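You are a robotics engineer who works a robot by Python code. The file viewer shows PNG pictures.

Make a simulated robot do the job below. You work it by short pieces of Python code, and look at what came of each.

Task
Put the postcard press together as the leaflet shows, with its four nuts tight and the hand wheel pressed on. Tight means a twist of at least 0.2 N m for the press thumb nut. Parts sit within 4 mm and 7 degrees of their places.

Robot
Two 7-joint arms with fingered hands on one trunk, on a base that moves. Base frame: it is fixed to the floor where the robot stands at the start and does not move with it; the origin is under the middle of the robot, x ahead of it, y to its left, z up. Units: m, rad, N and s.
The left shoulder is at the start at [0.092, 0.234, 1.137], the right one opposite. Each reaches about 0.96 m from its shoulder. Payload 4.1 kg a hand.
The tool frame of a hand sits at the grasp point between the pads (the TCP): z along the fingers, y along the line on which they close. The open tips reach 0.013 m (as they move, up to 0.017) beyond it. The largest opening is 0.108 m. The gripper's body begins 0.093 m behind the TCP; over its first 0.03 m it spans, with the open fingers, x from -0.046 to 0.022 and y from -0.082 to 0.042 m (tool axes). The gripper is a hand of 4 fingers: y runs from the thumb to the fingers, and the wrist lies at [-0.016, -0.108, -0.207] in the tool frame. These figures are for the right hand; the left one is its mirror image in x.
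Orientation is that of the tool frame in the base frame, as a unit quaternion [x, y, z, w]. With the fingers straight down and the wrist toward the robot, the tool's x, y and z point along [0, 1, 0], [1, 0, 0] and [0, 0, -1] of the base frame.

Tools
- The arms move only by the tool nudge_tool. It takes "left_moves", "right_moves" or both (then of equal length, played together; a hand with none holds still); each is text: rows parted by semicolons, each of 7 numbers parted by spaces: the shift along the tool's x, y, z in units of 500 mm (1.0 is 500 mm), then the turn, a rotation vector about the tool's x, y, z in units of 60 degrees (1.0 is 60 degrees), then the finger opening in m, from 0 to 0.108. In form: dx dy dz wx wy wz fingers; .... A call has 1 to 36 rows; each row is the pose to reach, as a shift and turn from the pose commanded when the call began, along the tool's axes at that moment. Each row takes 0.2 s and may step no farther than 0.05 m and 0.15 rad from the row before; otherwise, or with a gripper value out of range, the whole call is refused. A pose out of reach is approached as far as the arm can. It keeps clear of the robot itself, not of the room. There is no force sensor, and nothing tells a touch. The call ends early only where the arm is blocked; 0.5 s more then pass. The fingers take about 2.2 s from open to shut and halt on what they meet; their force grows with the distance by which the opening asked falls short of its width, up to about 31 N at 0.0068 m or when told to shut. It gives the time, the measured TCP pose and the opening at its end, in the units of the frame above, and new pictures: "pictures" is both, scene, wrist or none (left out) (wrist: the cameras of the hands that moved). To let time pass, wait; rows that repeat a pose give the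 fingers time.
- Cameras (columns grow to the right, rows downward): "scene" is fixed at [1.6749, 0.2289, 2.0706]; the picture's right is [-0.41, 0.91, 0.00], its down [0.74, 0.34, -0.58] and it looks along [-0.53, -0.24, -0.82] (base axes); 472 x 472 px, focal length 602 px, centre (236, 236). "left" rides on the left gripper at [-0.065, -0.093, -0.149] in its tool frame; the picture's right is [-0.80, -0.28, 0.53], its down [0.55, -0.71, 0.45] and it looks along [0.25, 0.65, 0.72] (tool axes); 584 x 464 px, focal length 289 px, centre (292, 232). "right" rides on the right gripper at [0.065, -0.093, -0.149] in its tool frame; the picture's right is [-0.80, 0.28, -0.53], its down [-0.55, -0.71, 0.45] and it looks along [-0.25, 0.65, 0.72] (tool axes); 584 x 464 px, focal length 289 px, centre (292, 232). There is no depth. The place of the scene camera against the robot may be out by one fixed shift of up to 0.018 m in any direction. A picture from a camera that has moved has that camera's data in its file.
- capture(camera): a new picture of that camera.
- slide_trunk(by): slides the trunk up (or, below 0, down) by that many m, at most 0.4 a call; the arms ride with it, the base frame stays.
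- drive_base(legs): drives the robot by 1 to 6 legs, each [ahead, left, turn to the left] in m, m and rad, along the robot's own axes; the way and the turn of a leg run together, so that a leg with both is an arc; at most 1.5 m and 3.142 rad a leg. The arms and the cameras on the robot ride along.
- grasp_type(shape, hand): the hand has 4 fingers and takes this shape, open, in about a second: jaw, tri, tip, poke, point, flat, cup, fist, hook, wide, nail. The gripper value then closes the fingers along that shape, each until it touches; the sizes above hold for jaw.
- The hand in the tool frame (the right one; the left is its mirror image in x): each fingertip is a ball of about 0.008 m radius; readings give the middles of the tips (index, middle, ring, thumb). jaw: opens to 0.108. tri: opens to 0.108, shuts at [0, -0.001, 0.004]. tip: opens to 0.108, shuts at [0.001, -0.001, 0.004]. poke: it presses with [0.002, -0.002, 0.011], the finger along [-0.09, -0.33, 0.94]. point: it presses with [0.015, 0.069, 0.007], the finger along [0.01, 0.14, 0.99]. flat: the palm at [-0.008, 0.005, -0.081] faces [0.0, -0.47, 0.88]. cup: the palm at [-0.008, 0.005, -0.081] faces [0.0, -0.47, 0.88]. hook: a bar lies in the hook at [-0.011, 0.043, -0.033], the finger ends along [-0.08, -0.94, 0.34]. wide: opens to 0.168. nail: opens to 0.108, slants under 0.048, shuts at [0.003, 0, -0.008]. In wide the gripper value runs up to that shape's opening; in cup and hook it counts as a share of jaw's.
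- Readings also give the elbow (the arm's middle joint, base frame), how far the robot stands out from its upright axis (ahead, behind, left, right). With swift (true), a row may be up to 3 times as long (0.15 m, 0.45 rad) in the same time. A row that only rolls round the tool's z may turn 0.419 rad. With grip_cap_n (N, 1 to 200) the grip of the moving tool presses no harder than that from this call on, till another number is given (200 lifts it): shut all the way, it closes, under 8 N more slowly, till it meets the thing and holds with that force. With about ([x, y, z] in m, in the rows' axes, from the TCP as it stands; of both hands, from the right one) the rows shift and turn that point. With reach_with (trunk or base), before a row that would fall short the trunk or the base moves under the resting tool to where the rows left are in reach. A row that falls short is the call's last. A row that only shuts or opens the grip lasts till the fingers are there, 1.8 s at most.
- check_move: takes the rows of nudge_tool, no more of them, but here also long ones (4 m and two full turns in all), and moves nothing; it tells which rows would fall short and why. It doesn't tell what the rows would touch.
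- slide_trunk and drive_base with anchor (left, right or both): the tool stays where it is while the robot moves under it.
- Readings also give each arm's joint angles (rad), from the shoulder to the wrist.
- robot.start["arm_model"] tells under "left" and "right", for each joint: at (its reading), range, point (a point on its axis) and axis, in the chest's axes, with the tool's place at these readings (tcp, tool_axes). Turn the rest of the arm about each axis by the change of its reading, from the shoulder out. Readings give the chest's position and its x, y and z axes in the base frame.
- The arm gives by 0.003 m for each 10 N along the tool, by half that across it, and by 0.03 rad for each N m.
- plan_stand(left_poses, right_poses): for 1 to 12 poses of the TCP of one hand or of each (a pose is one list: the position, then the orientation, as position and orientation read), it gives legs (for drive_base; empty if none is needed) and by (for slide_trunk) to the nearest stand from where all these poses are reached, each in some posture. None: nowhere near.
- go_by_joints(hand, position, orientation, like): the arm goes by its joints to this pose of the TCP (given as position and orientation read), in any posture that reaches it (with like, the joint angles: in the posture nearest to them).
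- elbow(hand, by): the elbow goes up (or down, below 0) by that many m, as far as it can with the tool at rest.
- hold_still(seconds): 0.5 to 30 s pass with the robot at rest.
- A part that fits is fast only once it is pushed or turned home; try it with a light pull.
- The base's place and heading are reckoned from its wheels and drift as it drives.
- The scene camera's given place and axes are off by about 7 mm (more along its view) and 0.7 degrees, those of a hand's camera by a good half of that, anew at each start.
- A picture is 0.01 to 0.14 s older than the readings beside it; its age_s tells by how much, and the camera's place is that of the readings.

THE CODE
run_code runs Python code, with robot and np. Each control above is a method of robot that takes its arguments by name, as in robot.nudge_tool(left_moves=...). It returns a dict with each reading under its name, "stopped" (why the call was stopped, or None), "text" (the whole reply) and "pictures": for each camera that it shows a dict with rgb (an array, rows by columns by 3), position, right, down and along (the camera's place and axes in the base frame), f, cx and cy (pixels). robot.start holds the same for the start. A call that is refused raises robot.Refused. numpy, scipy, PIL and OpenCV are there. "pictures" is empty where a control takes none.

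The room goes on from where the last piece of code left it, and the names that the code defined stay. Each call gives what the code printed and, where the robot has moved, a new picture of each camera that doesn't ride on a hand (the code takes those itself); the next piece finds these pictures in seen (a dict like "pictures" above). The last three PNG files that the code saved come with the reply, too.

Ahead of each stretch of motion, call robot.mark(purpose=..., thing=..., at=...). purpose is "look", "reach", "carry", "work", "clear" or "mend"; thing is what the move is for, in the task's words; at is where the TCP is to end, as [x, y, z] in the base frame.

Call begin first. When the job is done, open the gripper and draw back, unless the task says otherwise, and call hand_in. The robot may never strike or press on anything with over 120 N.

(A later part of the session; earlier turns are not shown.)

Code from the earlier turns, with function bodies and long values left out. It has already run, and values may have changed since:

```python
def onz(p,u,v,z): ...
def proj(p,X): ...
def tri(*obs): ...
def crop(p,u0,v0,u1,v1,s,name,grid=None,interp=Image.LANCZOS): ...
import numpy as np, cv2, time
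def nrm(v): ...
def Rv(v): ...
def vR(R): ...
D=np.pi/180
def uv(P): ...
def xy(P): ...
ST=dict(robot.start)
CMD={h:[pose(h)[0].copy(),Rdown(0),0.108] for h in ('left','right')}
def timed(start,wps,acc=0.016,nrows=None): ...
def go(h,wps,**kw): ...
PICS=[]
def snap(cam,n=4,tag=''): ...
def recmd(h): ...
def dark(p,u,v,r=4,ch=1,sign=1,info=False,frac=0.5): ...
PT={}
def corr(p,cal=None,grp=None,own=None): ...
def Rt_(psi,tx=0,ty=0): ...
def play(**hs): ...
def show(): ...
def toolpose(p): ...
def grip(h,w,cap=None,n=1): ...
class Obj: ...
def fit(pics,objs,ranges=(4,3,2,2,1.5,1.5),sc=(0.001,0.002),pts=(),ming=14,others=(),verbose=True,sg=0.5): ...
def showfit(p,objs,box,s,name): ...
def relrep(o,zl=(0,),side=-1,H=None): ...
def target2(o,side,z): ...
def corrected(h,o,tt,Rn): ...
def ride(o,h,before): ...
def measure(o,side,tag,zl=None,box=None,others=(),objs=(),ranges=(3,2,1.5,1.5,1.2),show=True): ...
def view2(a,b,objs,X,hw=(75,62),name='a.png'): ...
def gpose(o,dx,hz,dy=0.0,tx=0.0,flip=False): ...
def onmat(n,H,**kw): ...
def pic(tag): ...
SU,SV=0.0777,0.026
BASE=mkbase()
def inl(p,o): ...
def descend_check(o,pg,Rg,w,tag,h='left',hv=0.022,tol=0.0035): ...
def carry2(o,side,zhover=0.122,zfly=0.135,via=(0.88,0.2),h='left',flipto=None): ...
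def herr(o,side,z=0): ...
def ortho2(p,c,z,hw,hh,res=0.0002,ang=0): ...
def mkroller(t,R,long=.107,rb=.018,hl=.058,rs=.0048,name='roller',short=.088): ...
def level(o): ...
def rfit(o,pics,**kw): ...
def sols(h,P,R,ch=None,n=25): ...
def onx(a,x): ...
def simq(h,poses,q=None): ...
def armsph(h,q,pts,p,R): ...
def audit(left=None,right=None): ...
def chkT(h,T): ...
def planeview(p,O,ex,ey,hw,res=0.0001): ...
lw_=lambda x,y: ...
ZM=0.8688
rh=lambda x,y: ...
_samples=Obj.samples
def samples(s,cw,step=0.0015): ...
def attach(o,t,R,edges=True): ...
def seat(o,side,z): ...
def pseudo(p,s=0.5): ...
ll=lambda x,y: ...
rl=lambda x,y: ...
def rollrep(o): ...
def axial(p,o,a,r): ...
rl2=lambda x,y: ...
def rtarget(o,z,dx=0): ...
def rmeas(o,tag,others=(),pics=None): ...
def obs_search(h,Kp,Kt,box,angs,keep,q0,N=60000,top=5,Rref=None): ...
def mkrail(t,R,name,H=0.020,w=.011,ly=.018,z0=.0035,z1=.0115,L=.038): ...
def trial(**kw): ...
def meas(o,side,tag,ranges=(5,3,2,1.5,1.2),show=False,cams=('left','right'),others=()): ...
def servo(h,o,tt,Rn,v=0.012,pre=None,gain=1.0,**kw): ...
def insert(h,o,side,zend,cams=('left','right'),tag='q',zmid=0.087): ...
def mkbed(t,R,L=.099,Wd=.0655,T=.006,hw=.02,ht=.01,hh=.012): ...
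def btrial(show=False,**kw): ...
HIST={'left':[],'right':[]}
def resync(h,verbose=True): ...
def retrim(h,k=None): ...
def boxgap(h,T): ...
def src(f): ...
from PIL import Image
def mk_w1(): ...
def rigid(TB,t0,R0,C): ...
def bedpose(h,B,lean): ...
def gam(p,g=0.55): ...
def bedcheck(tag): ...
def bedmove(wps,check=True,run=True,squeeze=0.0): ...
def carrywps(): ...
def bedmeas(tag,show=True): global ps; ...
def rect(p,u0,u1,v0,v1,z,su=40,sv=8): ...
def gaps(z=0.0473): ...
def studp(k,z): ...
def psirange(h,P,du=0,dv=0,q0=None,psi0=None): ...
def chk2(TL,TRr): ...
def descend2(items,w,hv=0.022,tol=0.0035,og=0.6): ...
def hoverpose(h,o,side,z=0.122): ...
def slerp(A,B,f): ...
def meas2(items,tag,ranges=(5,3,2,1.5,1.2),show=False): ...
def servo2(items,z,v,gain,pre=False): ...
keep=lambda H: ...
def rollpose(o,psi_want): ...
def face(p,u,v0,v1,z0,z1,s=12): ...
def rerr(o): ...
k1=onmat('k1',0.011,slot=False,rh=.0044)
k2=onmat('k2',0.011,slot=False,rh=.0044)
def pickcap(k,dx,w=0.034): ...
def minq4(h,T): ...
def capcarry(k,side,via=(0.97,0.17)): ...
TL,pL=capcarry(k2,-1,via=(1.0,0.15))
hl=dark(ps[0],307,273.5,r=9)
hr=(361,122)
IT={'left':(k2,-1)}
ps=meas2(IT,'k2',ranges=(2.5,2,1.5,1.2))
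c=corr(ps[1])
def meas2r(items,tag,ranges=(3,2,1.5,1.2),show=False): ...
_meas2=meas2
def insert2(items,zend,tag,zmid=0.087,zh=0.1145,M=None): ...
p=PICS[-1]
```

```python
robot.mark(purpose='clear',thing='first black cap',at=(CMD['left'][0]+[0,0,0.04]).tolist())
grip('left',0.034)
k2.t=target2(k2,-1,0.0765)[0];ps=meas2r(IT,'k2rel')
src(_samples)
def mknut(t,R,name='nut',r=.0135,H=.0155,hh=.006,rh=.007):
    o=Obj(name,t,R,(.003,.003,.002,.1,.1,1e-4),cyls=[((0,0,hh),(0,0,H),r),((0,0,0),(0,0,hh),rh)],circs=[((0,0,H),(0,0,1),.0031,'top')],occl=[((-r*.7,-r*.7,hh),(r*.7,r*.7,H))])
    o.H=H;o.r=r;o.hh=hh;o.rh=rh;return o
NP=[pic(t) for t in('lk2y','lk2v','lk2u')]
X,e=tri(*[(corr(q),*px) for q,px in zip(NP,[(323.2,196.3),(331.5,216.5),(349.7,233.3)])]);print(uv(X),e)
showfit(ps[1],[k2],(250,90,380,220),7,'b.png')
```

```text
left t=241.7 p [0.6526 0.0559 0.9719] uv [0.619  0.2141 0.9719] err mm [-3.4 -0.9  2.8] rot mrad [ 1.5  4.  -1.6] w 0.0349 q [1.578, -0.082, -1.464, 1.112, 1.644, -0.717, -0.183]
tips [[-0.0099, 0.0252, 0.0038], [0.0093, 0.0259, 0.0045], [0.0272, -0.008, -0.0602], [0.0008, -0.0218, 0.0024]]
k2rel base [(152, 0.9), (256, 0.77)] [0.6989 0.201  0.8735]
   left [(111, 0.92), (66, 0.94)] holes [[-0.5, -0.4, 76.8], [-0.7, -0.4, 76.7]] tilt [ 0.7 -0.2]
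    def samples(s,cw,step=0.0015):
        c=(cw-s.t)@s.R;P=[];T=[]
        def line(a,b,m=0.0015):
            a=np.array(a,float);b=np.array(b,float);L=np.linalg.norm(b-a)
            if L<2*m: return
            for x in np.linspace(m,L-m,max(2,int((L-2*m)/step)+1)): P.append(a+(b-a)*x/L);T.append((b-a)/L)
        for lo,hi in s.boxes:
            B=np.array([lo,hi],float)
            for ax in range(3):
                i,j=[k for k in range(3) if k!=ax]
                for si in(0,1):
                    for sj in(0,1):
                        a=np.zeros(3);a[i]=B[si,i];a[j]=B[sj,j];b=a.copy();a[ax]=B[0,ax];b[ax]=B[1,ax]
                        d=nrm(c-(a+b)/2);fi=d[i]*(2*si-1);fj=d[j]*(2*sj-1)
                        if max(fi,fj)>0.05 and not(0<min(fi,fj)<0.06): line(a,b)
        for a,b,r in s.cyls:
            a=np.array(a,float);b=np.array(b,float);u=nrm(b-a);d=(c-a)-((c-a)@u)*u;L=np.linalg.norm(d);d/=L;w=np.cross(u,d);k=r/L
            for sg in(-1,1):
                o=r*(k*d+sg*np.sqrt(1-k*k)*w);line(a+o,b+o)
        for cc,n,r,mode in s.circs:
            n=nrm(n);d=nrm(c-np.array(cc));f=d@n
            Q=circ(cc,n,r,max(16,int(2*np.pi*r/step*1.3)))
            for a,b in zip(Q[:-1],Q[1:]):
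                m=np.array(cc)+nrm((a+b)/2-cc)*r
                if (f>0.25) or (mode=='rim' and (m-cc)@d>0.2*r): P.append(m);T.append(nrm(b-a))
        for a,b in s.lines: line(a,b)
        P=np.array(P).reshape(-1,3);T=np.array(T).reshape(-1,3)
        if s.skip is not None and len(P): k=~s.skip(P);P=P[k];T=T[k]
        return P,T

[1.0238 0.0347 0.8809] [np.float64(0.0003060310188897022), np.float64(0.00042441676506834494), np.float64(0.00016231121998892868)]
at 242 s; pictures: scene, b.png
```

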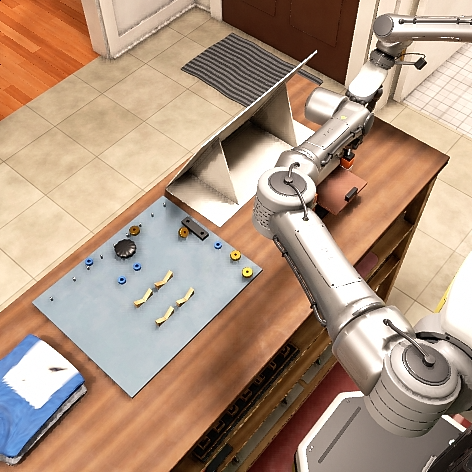

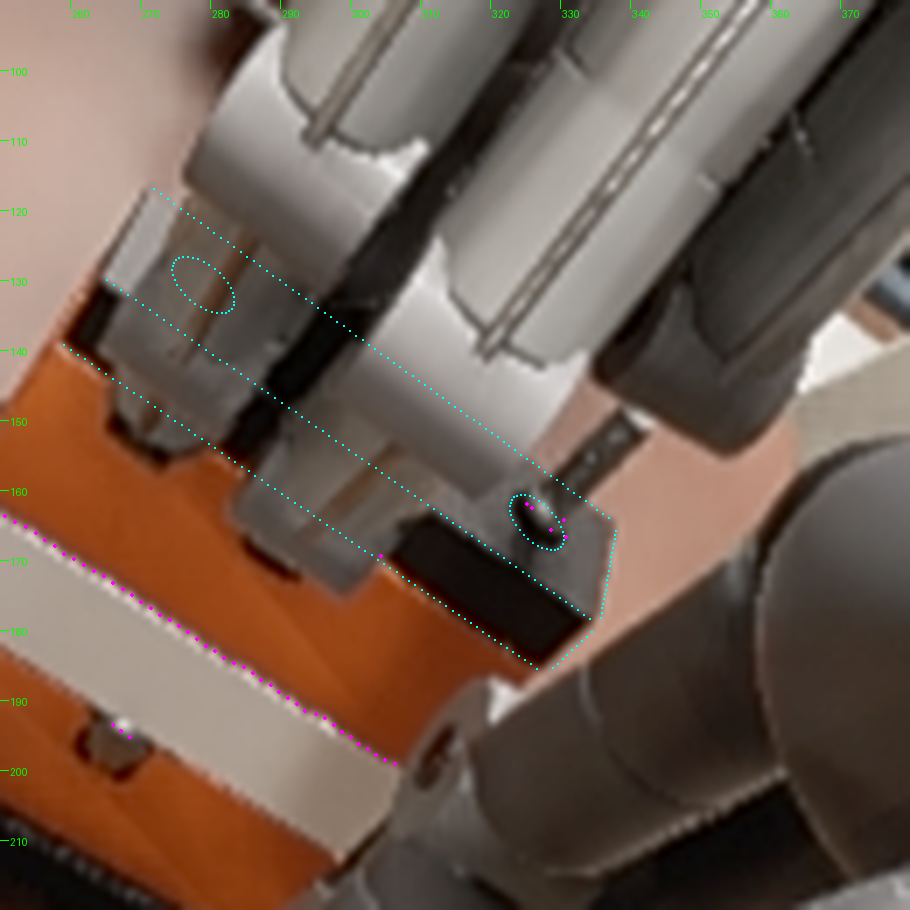

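```python
seat(k2,-1,0.0765)
def nutat(top,az,tilt,**kw):
    a=xy([np.cos(az*D),np.sin(az*D),0]);R=Rv(np.cross([0,0,1],a)*tilt*D);H=kw.get('H',.0155)
    o=mknut(top-R[:,2]*H,R,**kw);o.circs=o.circs+[((0,0,o.H),(0,0,1),o.r,'top'),((0,0,o.hh),(0,0,-1),o.r,'rim'),((0,0,0),(0,0,-1),o.rh,'rim')];return o
best=[]
for az in(100,115,130,145):
  for tilt in(32,40,48):
    o=nutat(X,az,tilt,r=.013);fit(NP,[o],ranges=(4,2.5,1.5),sc=(.0005,1e-5),verbose=False);r=np.concatenate([m[3] for q in NP for m in q['M']])
    best.append((round(float(np.mean(np.minimum(r**2,1))),3),len(r),o))
best.sort(key=lambda x:x[0]);N3=best[0][2]
for b_ in best[:4]: z=uv(b_[2].R[:,2]);print(b_[:2],uv(b_[2].t),np.arctan2(z[1],z[0])/D,np.arccos(z[2])/D)
fit(NP,[N3],ranges=(2,1.5),sc=(.0005,1e-5),verbose=False)
ims=[]
for q in NP:
    c_=proj(corr(q),N3.W([0,0,.009])).astype(int);ims.append(np.array(showfit(q,[N3],(c_[0]-28,c_[1]-28,c_[0]+28,c_[1]+28),9,'a.png')))
Image.fromarray(np.hstack(ims)).save('a.png')
```

```text
(0.307, 423) [1.0257 0.0224 0.8692] 106.84047695249937 52.40852281127678
(0.32, 424) [1.0258 0.0223 0.8698] 105.920113711127 53.04681483128772
(0.334, 424) [1.0256 0.0222 0.8697] 105.19689323516378 53.21517042156698
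(0.355, 426) [1.0246 0.0227 0.8672] 108.0788041052754 48.9462138799947
at 242 s; pictures: a.png
```

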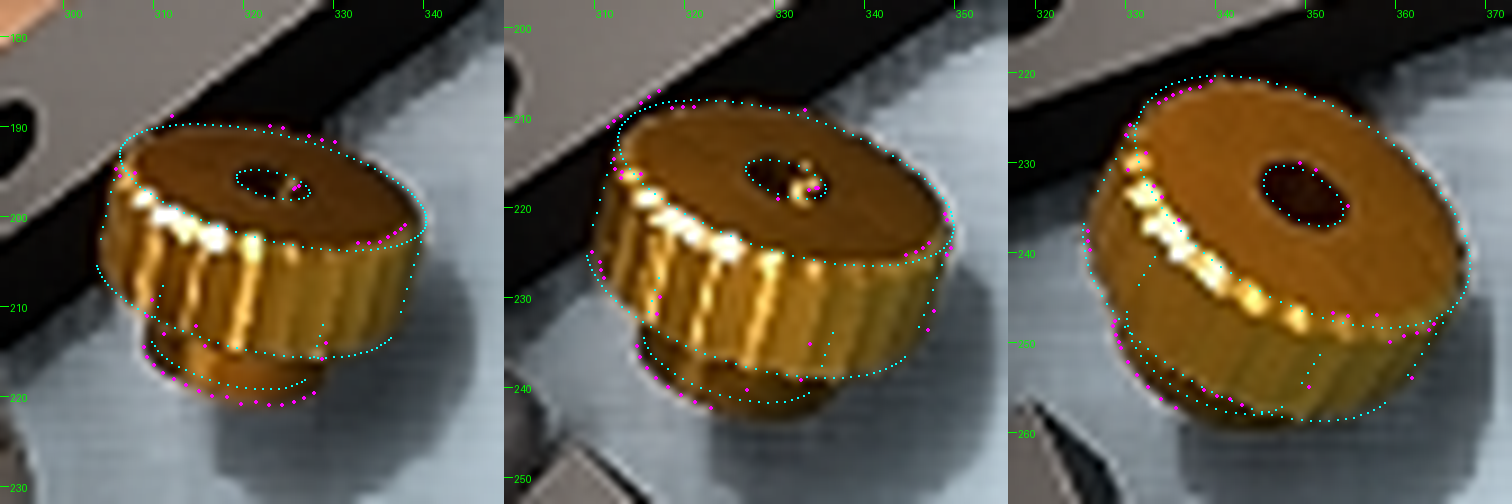

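```python
NUT=dict(r=.013,H=.0163,hh=.0067,rh=.0078)
o=nutat(xy([1.0245,0.035,ZM+0.016]),106,52,**NUT);o.sig=np.array([.003,.003,.0004,.08,.08,1e-4])
fit(NP,[o],ranges=(4,2.5,1.5,1.2),sc=(.0004,1e-5));N3=o;z=uv(o.R[:,2]);print(np.arctan2(z[1],z[0])/D,np.arccos(z[2])/D,uv(o.W([0,0,o.H])))
ims=[]
for q in NP:
    c_=proj(corr(q),N3.W([0,0,.009])).astype(int);ims.append(np.array(showfit(q,[N3],(c_[0]-28,c_[1]-28,c_[0]+28,c_[1]+28),9,'a.png')))
Image.fromarray(np.hstack(ims)).save('a.png')
k1.t[2]=0.8682;pg,Rg=gpose(k1,-0.010,0.0084);print(uv(pg))
top=o.W([0,0,o.H]);dh=nrm(o.R[:,2]*[1,1,0]);TH_=np.array([0.0021,-0.0255,0.0027])
for psi in(-184,-174):
    Rs=Rt_(psi);ts=np.array([top[0],top[1],ZM+0.027])
    pa=ts+dh*0.013-Rs@TH_;pb=ts-dh*0.009-Rs@TH_;print(uv(pa),uv(pb),boxgap('left',[(pa,Rs,0)]),boxgap('left',[(pb,Rs,0)]),boxgap('left',[(pg,Rg,0)]))
pl0,Rl0=CMD['left'][:2]
lw=[dict(p=pl0+[0,0,0.05],v=0.02,r=0.02),dict(p=xy([0.85,0.2,1.02]),r=0.05),dict(p=xy([1.0,0.12,0.97]),R=Rs,r=0.04),dict(p=pa+[0,0,0.012],r=0.006,v=0.025,w=0.035),dict(p=pa,v=0.01)]
TL=timed(CMD['left'],lw);audit(TL,None);print(minq4('left',TL),boxgap('left',TL),simq('left',TL+[(pb,Rs,0),(pg,Rg,0)])[-2][0].round(2),simq('left',TL+[(pb,Rs,0),(pg,Rg,0)])[-1][0].round(2))
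```

```text
lk2y nut 149 med|r| 0.36 in 0.77;   lk2v nut 148 med|r| 0.38 in 0.66;   lk2u nut 143 med|r| 0.39 in 0.69;
   nut t [1.0283 0.0223 0.8726] moved [  0.3  -0.3  -2.1 -17.  -26.5  -0. ] sd [0.3 0.2 0.3 4.6 6.2 0.1]
   own lk2y [ 0.   0.1  0.4 -0.   0.   0. ]
   own lk2v [-0.3  0.2  0.8  0.   0.  -0. ]
   own lk2u [ 0.3 -0.3  0.9 -0.   0.   0. ]
106.89795461224341 53.36342281016992 [1.0245 0.0349 0.8824]
[0.9974 0.0514 0.8804]
[0.9954 0.0512 0.8985] [1.0018 0.0301 0.8985] 0.025424588702151345 0.012084944753335106 0.03561499812421476
[0.9951 0.0467 0.8985] [1.0015 0.0257 0.8985] 0.017723603369743185 0.018216994938225806 0.03561499812421476
left ik err 0.0001 margin 0.33 end q [ 1.22  0.52 -1.27  1.19  1.8  -0.9  -0.76] leaflet gap 0.024
right ik err 0.0000 margin 0.51 end q [ 0.73  1.29 -0.74  1.4   2.07 -1.35 -1.35] leaflet gap 0.099
arm gap 0.016
1.115005890926851 0.014902408190051194 [ 1.23  0.46 -1.22  1.04  1.83 -0.96 -0.86] [ 1.19  0.45 -1.19  1.05  1.85 -1.04 -1.02]
at 242 s; pictures: a.png
```

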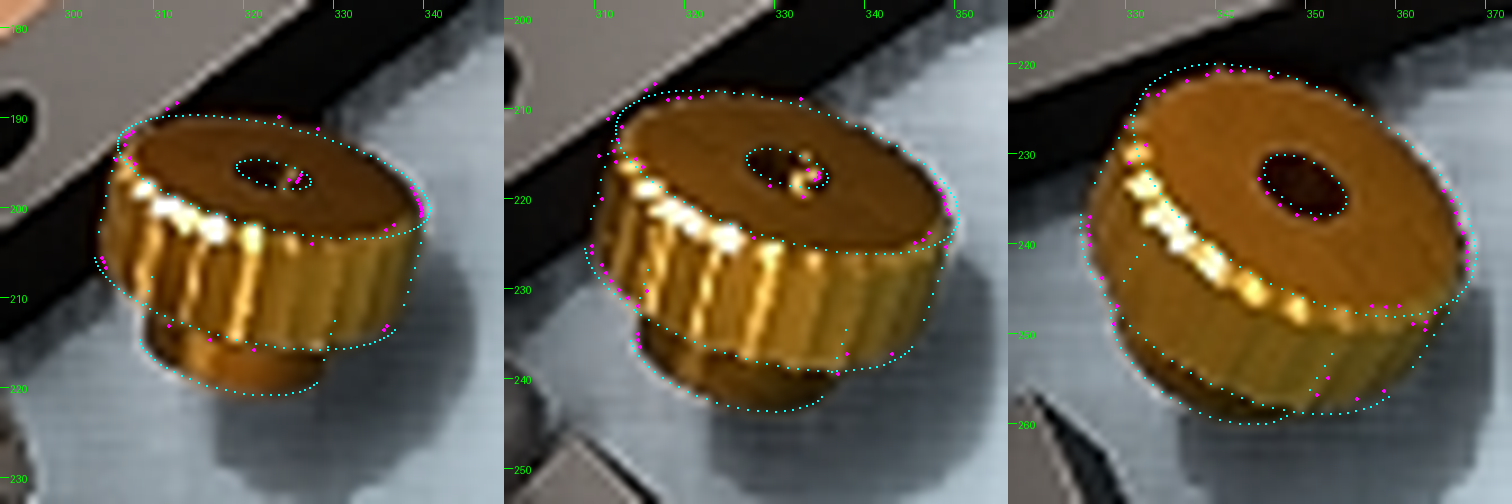

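```python
Rs=Rt_(-180);pa=ts+dh*0.015-Rs@TH_
lw=[dict(p=pl0+[0,0,0.046],v=0.02,r=0.015),dict(p=xy([0.85,0.2,1.017]),r=0.05),dict(p=xy([1.005,0.13,0.96]),R=Rs,r=0.04),dict(p=pa+xy([0,0.012,0.012]),r=0.008,v=0.025,w=0.036),dict(p=pa,v=0.01)]
TL=timed(CMD['left'],lw);audit(TL,None);print(minq4('left',TL),boxgap('left',TL))
if chk2(TL,[tuple(CMD['right'])]):
    robot.mark(purpose='mend',thing='tipped thumb nut',at=pa.tolist())
    play(left=TL);resync('left')
    p=gam(snap('left',5,'ln3'),0.7);k1.sig=np.array([.003,.003,.001,1e-4,1e-4,.03]);fit([p],[k1],sc=(1e-5,1e-5),others=[N3])
    t,R=toolpose(p);T=np.array(ST['left_fingertips'])@R.T+t;print('thumb',uv(T[3]),'rel top',(uv(T[3]-top)*1000).round(1))
    showfit(p,[k1,N3],(200,180,420,400),4.5,'a.png')
    pr=snap('right',4,'rx3');crop(pr,340,70,430,160,10,'b.png',grid=10)
```

```text
left ik err 0.0001 margin 0.33 end q [ 1.22  0.49 -1.22  1.14  1.84 -0.99 -0.9 ] leaflet gap 0.029
right ik err 0.0000 margin 0.51 end q [ 0.73  1.29 -0.74  1.4   2.07 -1.35 -1.35] leaflet gap 0.099
arm gap 0.016
1.1150099910997828 0.022927413009594246
18 rows every row is in reach

left t=245.8 p [ 0.9742 -0.1937  0.8988] uv [0.992  0.051  0.8988] err mm [-2.7  0.3  0.3] rot mrad [ 4.4  0.9 -5. ] w 0.0361 q [1.276, 0.504, -1.34, 1.143, 1.951, -0.92, -0.923]
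left cam-derived minus cmd mm [-1.7  0.9  0. ] mrad [ 4.6  2.4 -4.3]
   ln3 k1 128 med|r| 0.16 in 0.96;
   k1 t [0.9965 0.0415 0.8674] moved [-0.3  0.6 -0.8 -0.  -0.   6.2] sd [0.3 0.1 0.5 0.1 0.1 3.8]
   own ln3 [ 0. -0.  0.  0.  0.  0.]
thumb [1.019  0.0501 0.8949] rel top [-5.5 15.3 12.5]
at 246 s; pictures: scene, a.png, b.png
```

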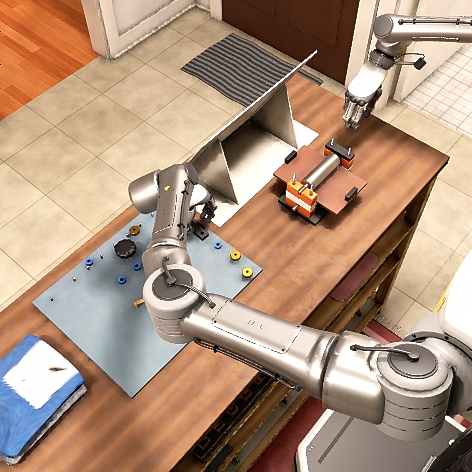

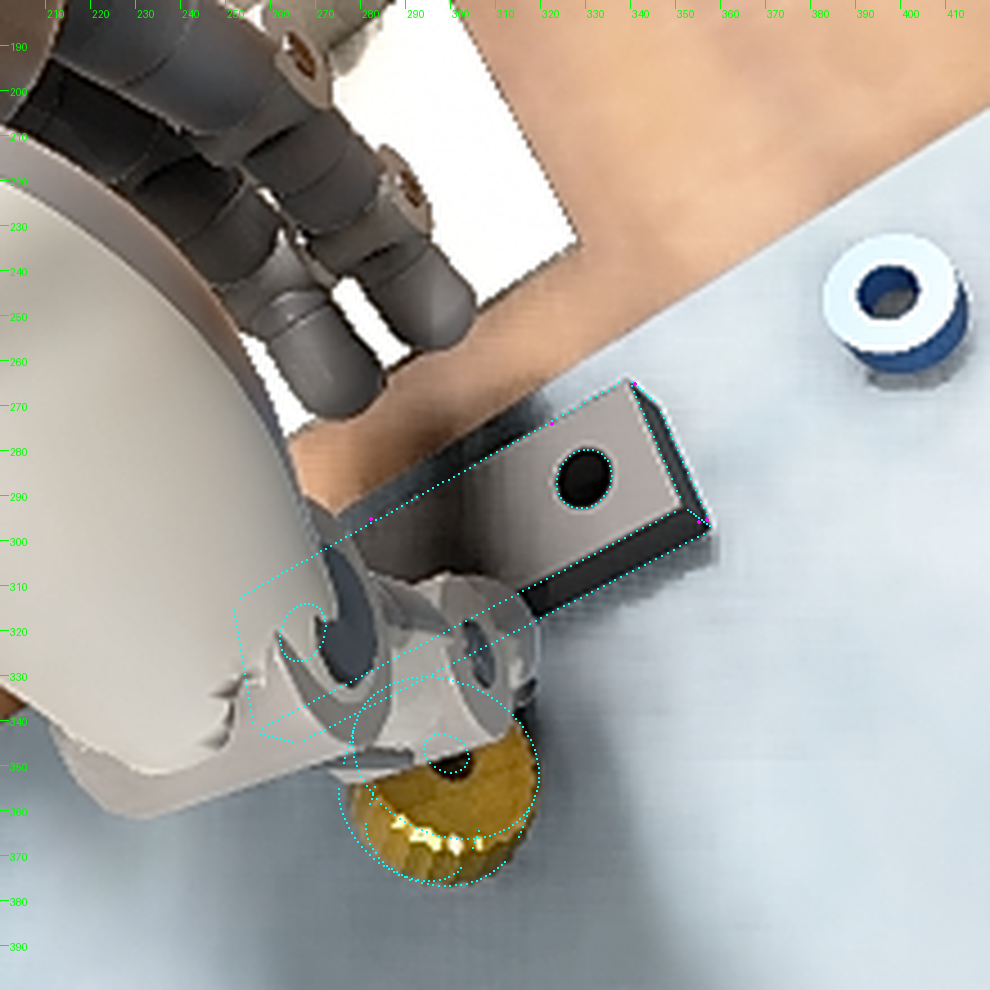

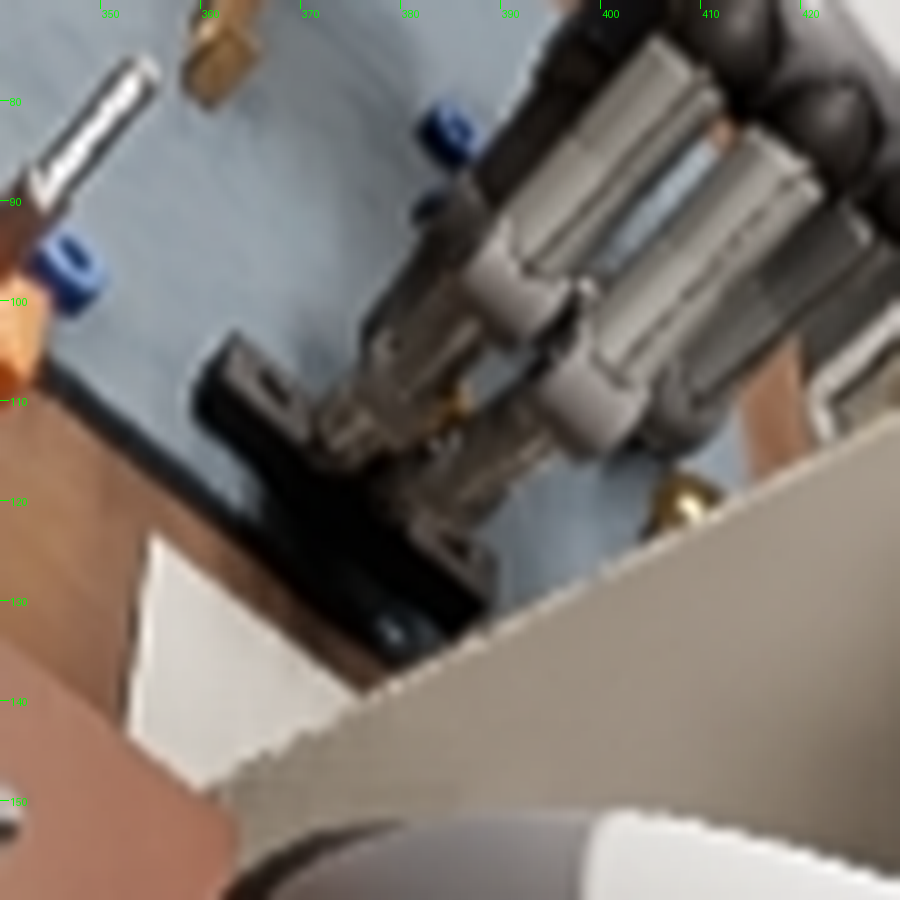

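```python
p0=CMD['left'][0].copy();pb=p0-dh*0.025+xy([0.0012,0,-0.001])
robot.mark(purpose='mend',thing='tipped thumb nut',at=pb.tolist())
go('left',[dict(p=pb,v=0.005)]);resync('left')
p=gam(snap('left',5,'ln3b'),0.7);showfit(p,[k1,N3],(200,180,420,400),4.5,'a.png')
s=snap('scene',5,'sx3');crop(s,150,190,250,290,9,'b.png',grid=10)
```

```text
left t=247.7 p [ 0.9777 -0.2195  0.8974] uv [1.0017 0.0268 0.8974] err mm [-1.5 -0.2 -0.1] rot mrad [ 1.6  1.2 -3.4] w 0.0361 q [1.276, 0.447, -1.286, 0.976, 1.972, -0.997, -1.03]
left cam-derived minus cmd mm [-0.1 -1.2  1.3] mrad [ 1.7  2.5 -3.2]
at 248 s; pictures: scene, a.png, b.png
```

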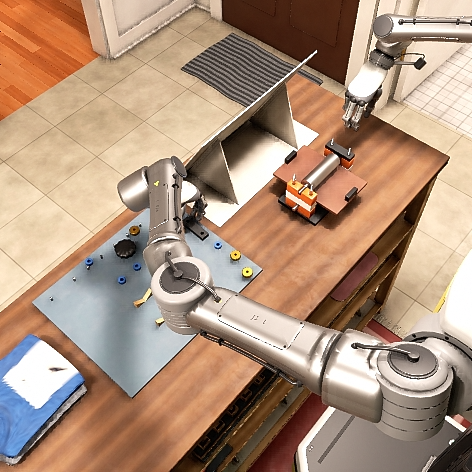

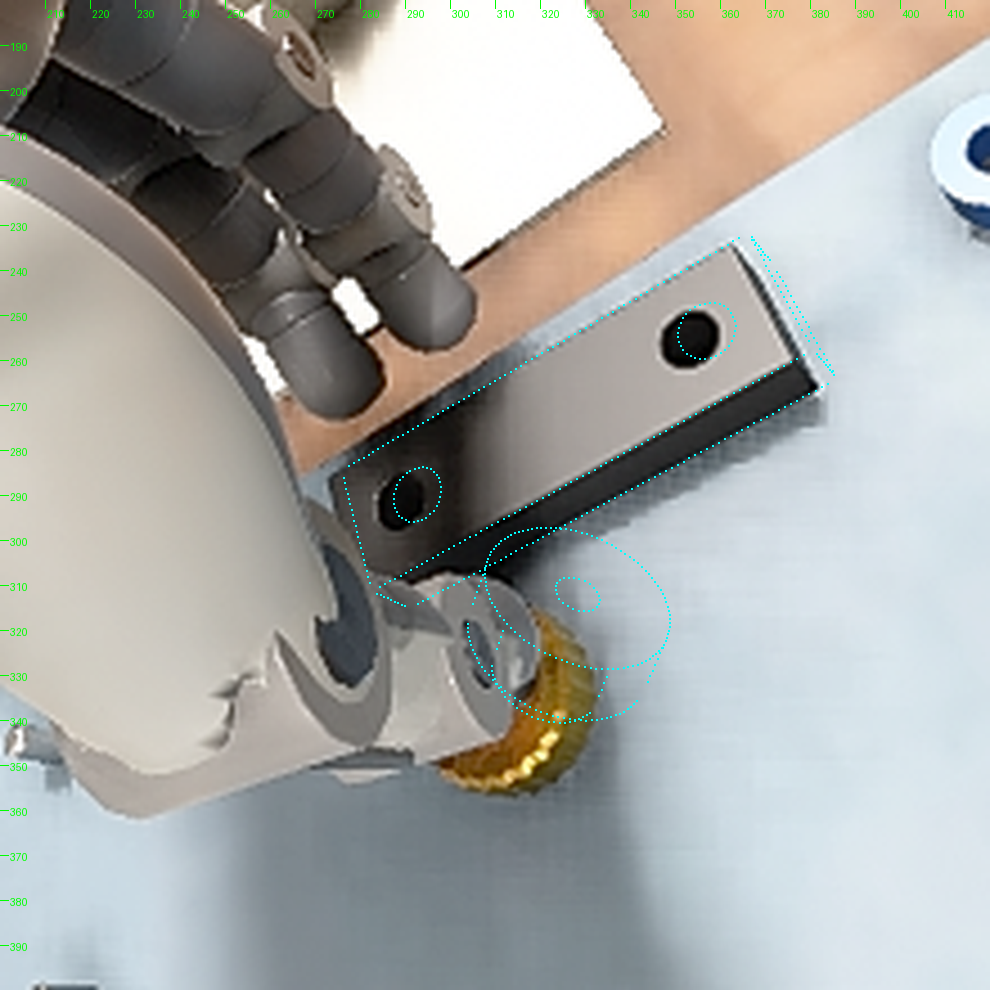

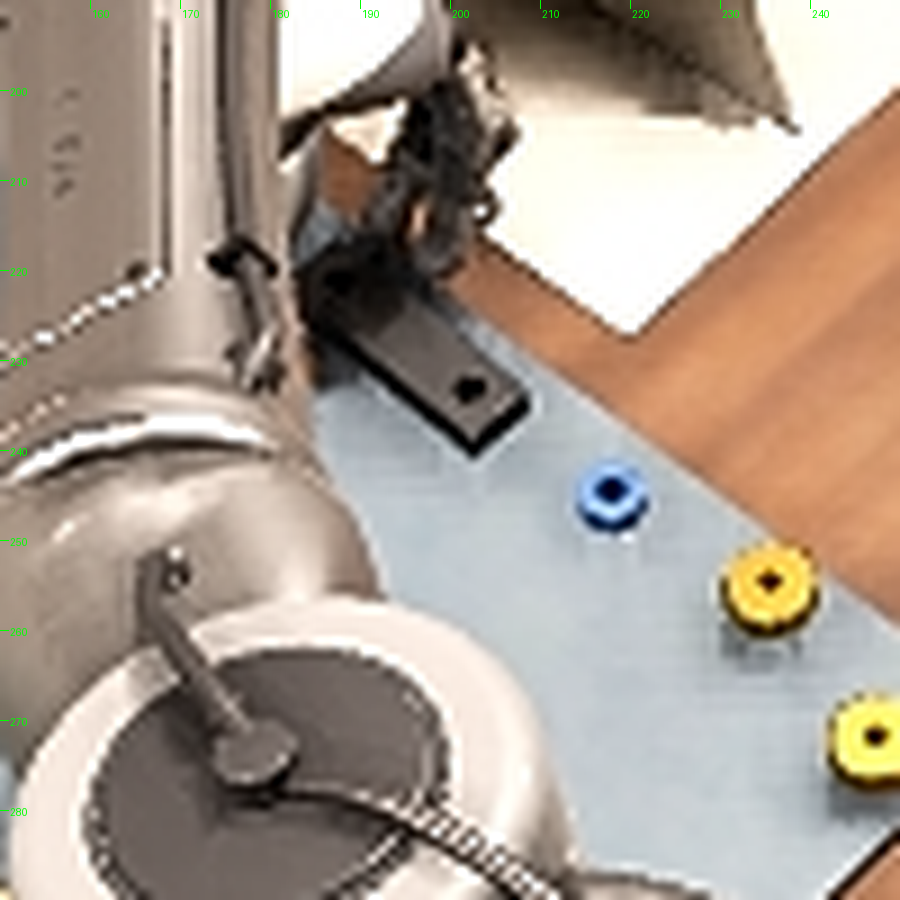

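```python
k1.t=xy([0.9965,0.0408,0.8682]);pg,Rg=gpose(k1,-0.011,0.0084)
robot.mark(purpose='reach',thing='second black cap',at=pg.tolist())
t,R=recmd('left');off=(CMD['left'][0]-t)*0.5;p0=CMD['left'][0]
go('left',[dict(p=p0+[0,0,0.004],v=0.008,r=0.003),dict(p=np.array([*(pg+off)[:2],p0[2]+0.003]),R=Rg,r=0.006,v=0.01,w=0.034),dict(p=pg+off,v=0.006)]);resync('left')
p=gam(snap('left',4,'lk1'));t0=k1.t.copy();fit([p],[k1],sc=(1e-5,1e-5),verbose=False);t,R=toolpose(p);it=(k1.t-t)@R;print(inl(p,k1),(it*1000).round(1),uv(k1.t))
if 0.009<it[2]<0.0138 and abs(it[1])<0.004 and inl(p,k1)[1]>0.8:
    grip('left',0.0,12)
    p=gam(snap('left',4,'lk1g'));k1.sig=np.array([.003,.003,.001,.02,.02,.05]);fit([p],[k1],sc=(1e-5,1e-5),verbose=False);t,R=toolpose(p)
    print(inl(p,k1),((k1.t-t)@R*1000).round(1),(vR(R.T@k1.R@np.diag([1,-1,-1]))/D).round(1))
showfit(p,[k1],(220,190,420,400),4.5,'a.png')
```

```text
left t=249.4 p [ 0.9785 -0.1951  0.8819] uv [0.9965 0.0507 0.8819] err mm [-1.2 -2.   2.2] rot mrad [ 1.2 -1.6  4.6] w 0.036 q [1.255, 0.476, -1.328, 1.079, 1.969, -0.956, -1.021]
left cam-derived minus cmd mm [-0.9 -0.8  0.5] mrad [ 2.2 -1.6  3.9]
(130, np.float64(0.9769230769230769)) [12.   0.2 12.9] [0.9954 0.0401 0.8673]
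left t=250.2 p [ 0.9792 -0.1949  0.8814] uv [0.9971 0.051  0.8814] err mm [-0.5 -1.8  1.7] rot mrad [ 0.   0.  -2.6] w 0.0232 q [1.255, 0.473, -1.323, 1.073, 1.97, -0.962, -1.033]
tips [[-0.0103, 0.0184, 0.0039], [0.0089, 0.0154, 0.004], [0.0272, -0.008, -0.0602], [0.0017, -0.021, 0.0029]]
(107, np.float64(0.9345794392523364)) [11.7 -1.7 13.4] [ 1.  -0.2 -0.2]
at 250 s; pictures: scene, a.png
```

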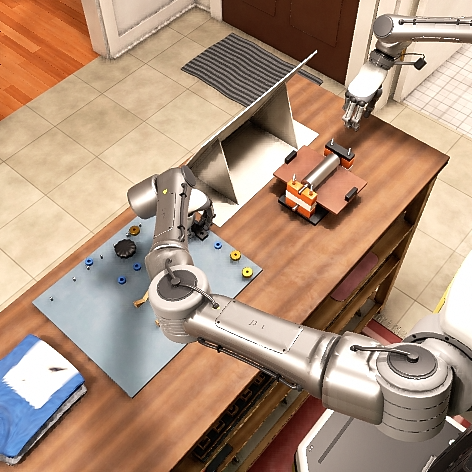

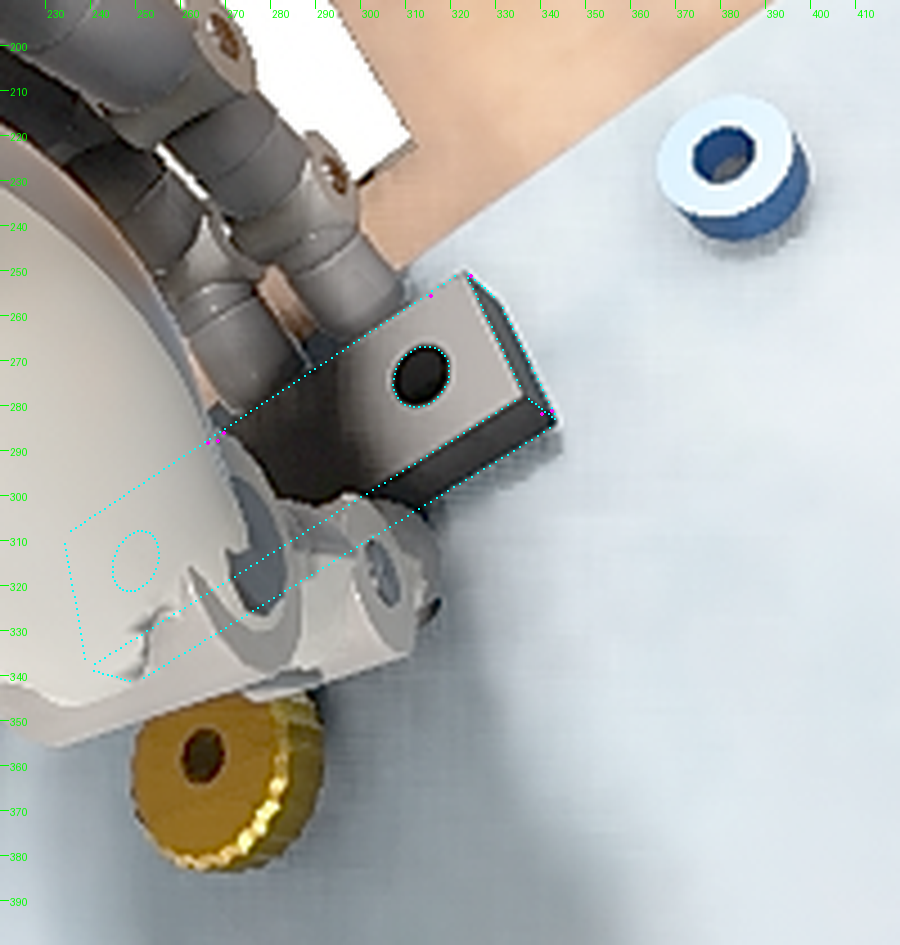

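```python
play(left=[(CMD['left'][0]+[0,0,0.0005],CMD['left'][1],0.0)]*3);print(ST['left_fingertips'])
p=gam(snap('left',4,'lk1h'));fit([p],[k1],sc=(1e-5,1e-5),verbose=False);t,R=toolpose(p)
print(inl(p,k1),((k1.t-t)@R*1000).round(1),(vR(R.T@k1.R@np.diag([1,-1,-1]))/D).round(1))
showfit(p,[k1],(220,190,420,400),4.5,'a.png')
print('n3',uv(onz(corr(p),*dark(p,265,358,r=8),ZM+0.016)))
```

```text
left t=251.3 p [ 0.9782 -0.1936  0.8805] uv [0.9958 0.052  0.8805] err mm [-1.5 -0.5  0.3] rot mrad [ 2.8 -0.4 -2.6] w 0.0185 q [1.253, 0.475, -1.323, 1.077, 1.97, -0.96, -1.03]
[[-0.0084, 0.0153, 0.0037], [0.0101, 0.0138, 0.0042], [0.0268, -0.0077, -0.0657], [0.0012, -0.0191, 0.0029]]
(96, np.float64(0.96875)) [11.9 -2.4 13.3] [ 1.3 -0.2 -2.1]
n3 [1.0298 0.0205 0.8848]
at 251 s; pictures: scene, a.png
```

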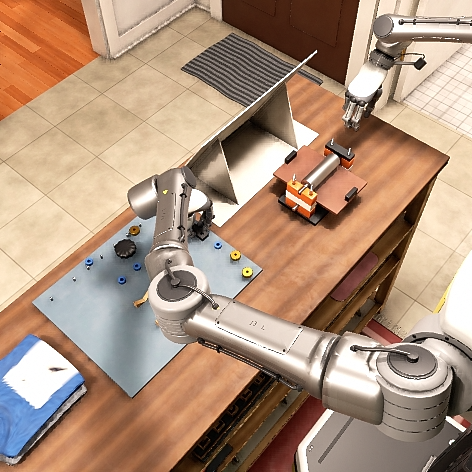

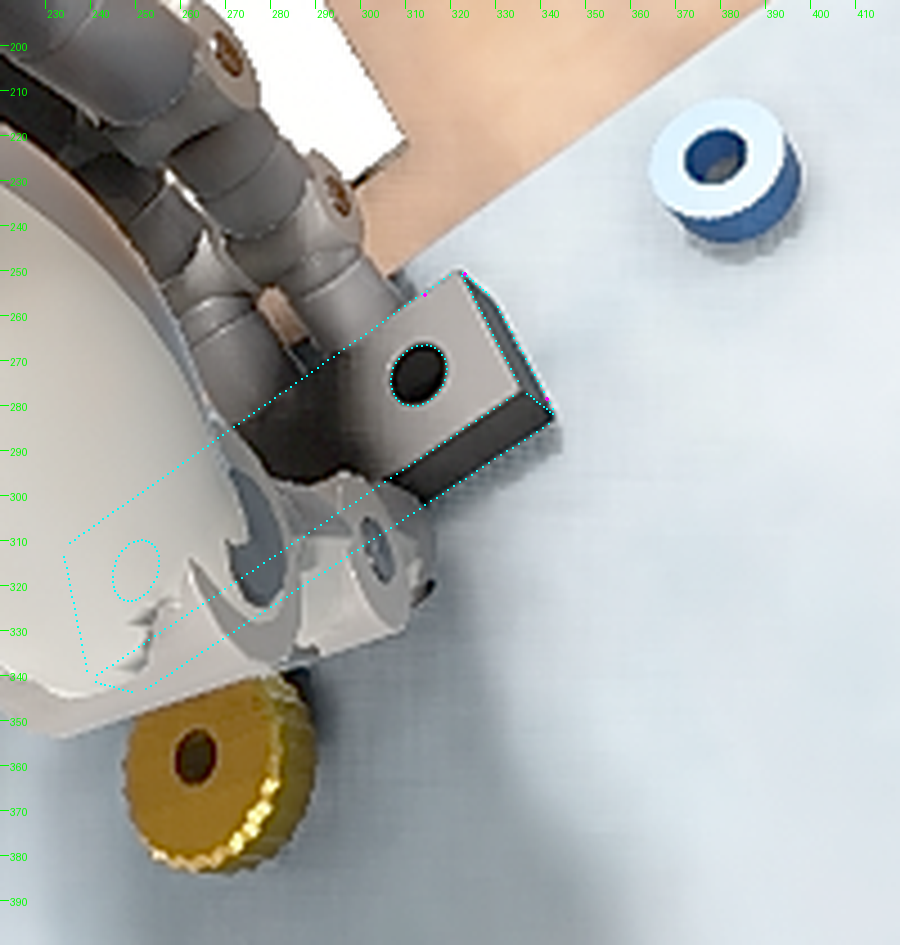

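```python
PT['n3']=xy([1.0298,0.0205,0.8845])
pL,RL=hoverpose('left',k1,1,0.122);pl0,Rl0=CMD['left'][:2]
lw=[dict(p=pl0+[0,0,0.035],v=0.018,r=0.015),dict(p=xy([0.985,0.16,0.99]),R=RL,r=0.05,v=0.04),dict(p=pL+xy([0.05,0,0.012]),R=RL,r=0.02,v=0.04),dict(p=pL+[0,0,0.007],r=0.005),dict(p=pL,v=0.012)]
TL=timed(CMD['left'],lw);audit(TL,None);print('min q4',minq4('left',TL),'box',boxgap('left',TL))
robot.mark(purpose='carry',thing='second black cap',at=(pL-[0,0,0.035]).tolist())
if chk2(TL,[tuple(CMD['right'])]):
    b=recmd('left');play(left=TL);ride(k1,'left',b);resync('left');print(ST['left_fingertips'])
    p=gam(snap('left',4,'lk1i'));k1.sig=np.array([.002,.002,.002,.05,.05,.03]);fit([p],[k1],sc=(1e-5,1e-5))
    IT={'left':(k1,1)};ps=meas2r(IT,'k1');showfit(ps[0],[BASE,k1],(240,200,440,400),4.5,'a.png');showfit(ps[1],[k1],(280,10,390,120),8,'b.png')
```

```text
left ik err 0.0001 margin 0.70 end q [ 1.43  0.35 -1.36  1.66  1.48 -0.83 -0.05] leaflet gap 0.029
right ik err 0.0000 margin 0.52 end q [ 0.76  1.31 -0.8   1.4   2.1  -1.32 -1.37] leaflet gap 0.099
arm gap 0.163
min q4 1.0838560119223315 box 0.02530184530281785
13 rows every row is in reach

left t=255.2 p [0.8027 0.0172 1.0107] uv [0.774  0.2134 1.0107] err mm [-1.7  0.8  1.9] rot mrad [7.9 0.6 0.3] w 0.0169 q [1.559, 0.375, -1.517, 1.669, 1.593, -0.66, -0.037]
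left cam-derived minus cmd mm [-1.5  2.3  2.2] mrad [8.4 0.7 0.2]
[[-0.0084, 0.0153, 0.0037], [0.0101, 0.0138, 0.0042], [0.0274, -0.0033, -0.0708], [0.0012, -0.0191, 0.0029]]
   lk1i k1 96 med|r| 0.13 in 0.92;
   k1 t [0.7761 0.2032 0.9971] moved [ 0.  -0.3 -0.6  1.6 -0.7 -5.5] sd [0.5 0.2 0.8 8.8 9.7 6.1]
   own lk1i [ 0.  0.  0.  0.  0. -0.]
k1 base [(771, 0.82), (610, 0.81)] [0.6998 0.2001 0.8737]
   left [(93, 0.9), (117, 0.97)] holes [[-1.3, 3.8, 123.3], [-1.2, 3.8, 123.6]] tilt [-0.8  0.3]
at 255 s; pictures: scene, a.png, b.png
```

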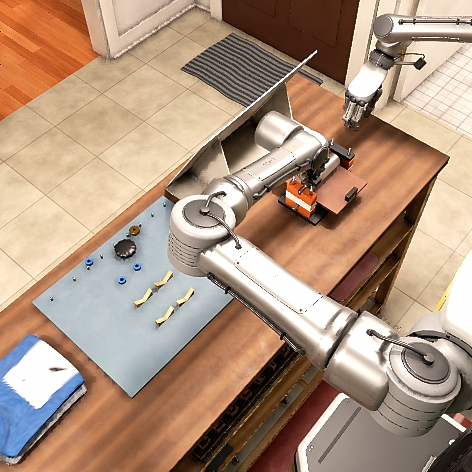

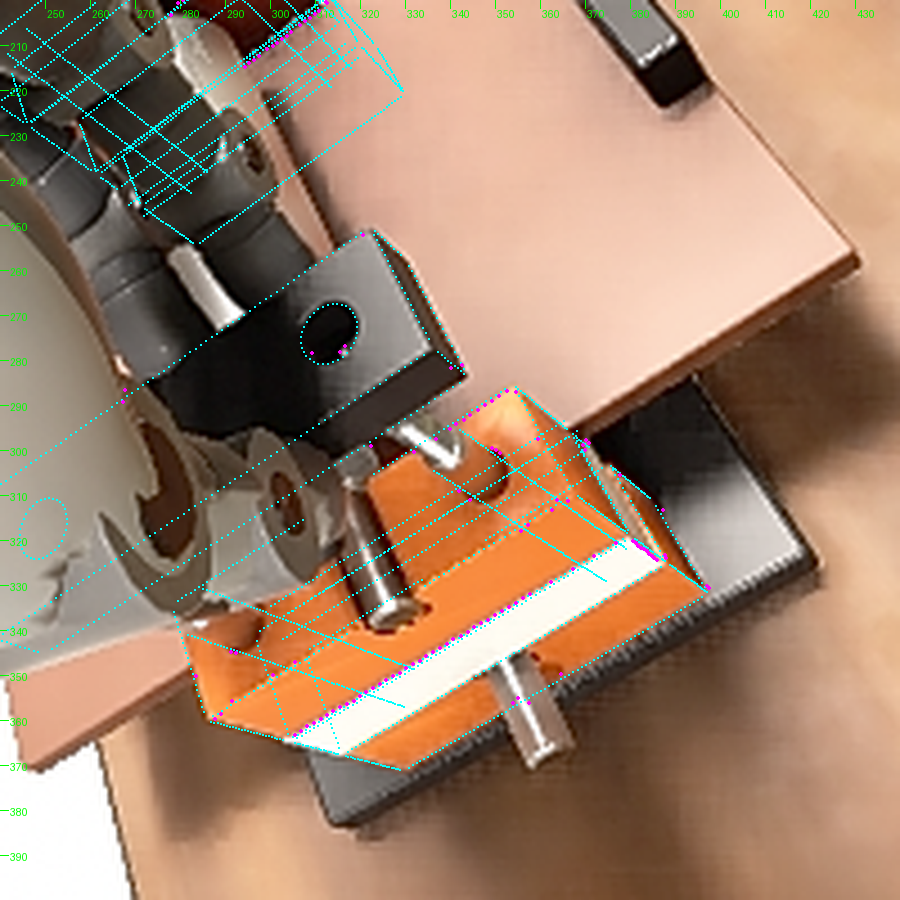

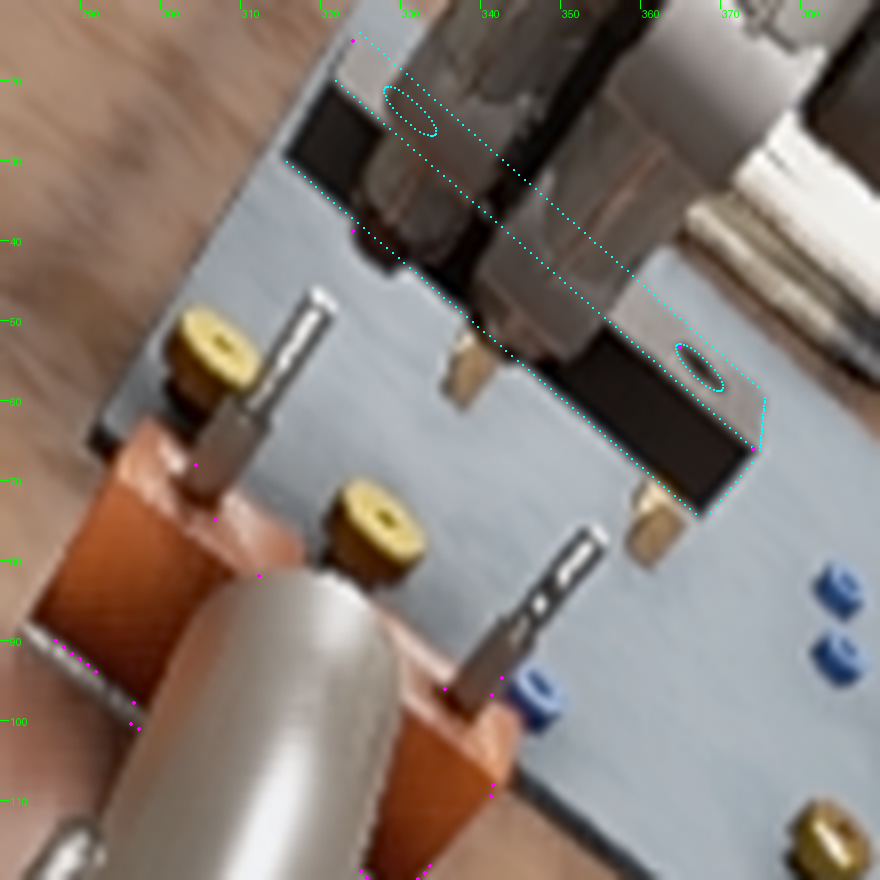

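```python
okk=insert2(IT,0.0885,'k1',zmid=0.0885,M=meas2r);print(okk)
if okk:
    robot.mark(purpose='clear',thing='second black cap',at=(CMD['left'][0]+[0,0,0.04]).tolist())
    grip('left',0.032)
    k1.t=target2(k1,1,0.0768)[0];ps=meas2r(IT,'k1rel');showfit(ps[0],[BASE,k1],(240,200,440,400),4.5,'a.png');showfit(ps[1],[k1],(280,10,390,120),8,'b.png')
```

```text
left t=256.1 p [0.8031 0.0132 1.0006] uv [0.7754 0.2096 1.0006] err mm [-1.4  0.5 -0.4] rot mrad [-0.7  1.6 -0.3] w 0.0169 q [1.536, 0.374, -1.518, 1.655, 1.592, -0.644, -0.063]
k1 base [(747, 0.83), (602, 0.8)] [0.6996 0.1999 0.8738]
   left [(94, 0.93), (112, 0.97)] holes [[0.2, -0.7, 113.9], [-0.5, -0.7, 113.1]] tilt [-0.3 -0.9]
left t=257.8 p [0.8043 0.0133 0.9747] uv [0.7765 0.21   0.9747] err mm [-0.3  0.  -1.1] rot mrad [-0.7 -2.3 -3.4] w 0.0169 q [1.501, 0.36, -1.555, 1.648, 1.518, -0.607, -0.031]
k1 base [(685, 0.83), (550, 0.76)] [0.7005 0.1997 0.8739]
   left [(93, 0.88), (111, 0.95)] holes [[0.1, -0.7, 86.9], [0.1, -0.7, 85.9]] tilt [ 0.2 -1. ]
True
left t=259.2 p [0.8047 0.0113 0.9759] uv [0.7774 0.2082 0.9759] err mm [ 0.1 -2.   0.1] rot mrad [-0.7 -2.3 -3.4] w 0.0316 q [1.503, 0.361, -1.555, 1.648, 1.517, -0.607, -0.031]
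tips [[-0.0087, 0.0237, 0.0046], [0.0092, 0.0226, 0.0038], [0.027, -0.0072, -0.0602], [0.0015, -0.0241, 0.0035]]
k1rel base [(615, 0.85), (483, 0.83)] [0.7001 0.1995 0.874 ]
   left [(128, 0.88), (127, 0.84)] holes [[-0.3, -0.5, 76.2], [-0.4, -0.5, 76.2]] tilt [ 0.4 -0. ]
at 259 s; pictures: scene, a.png, b.png
```

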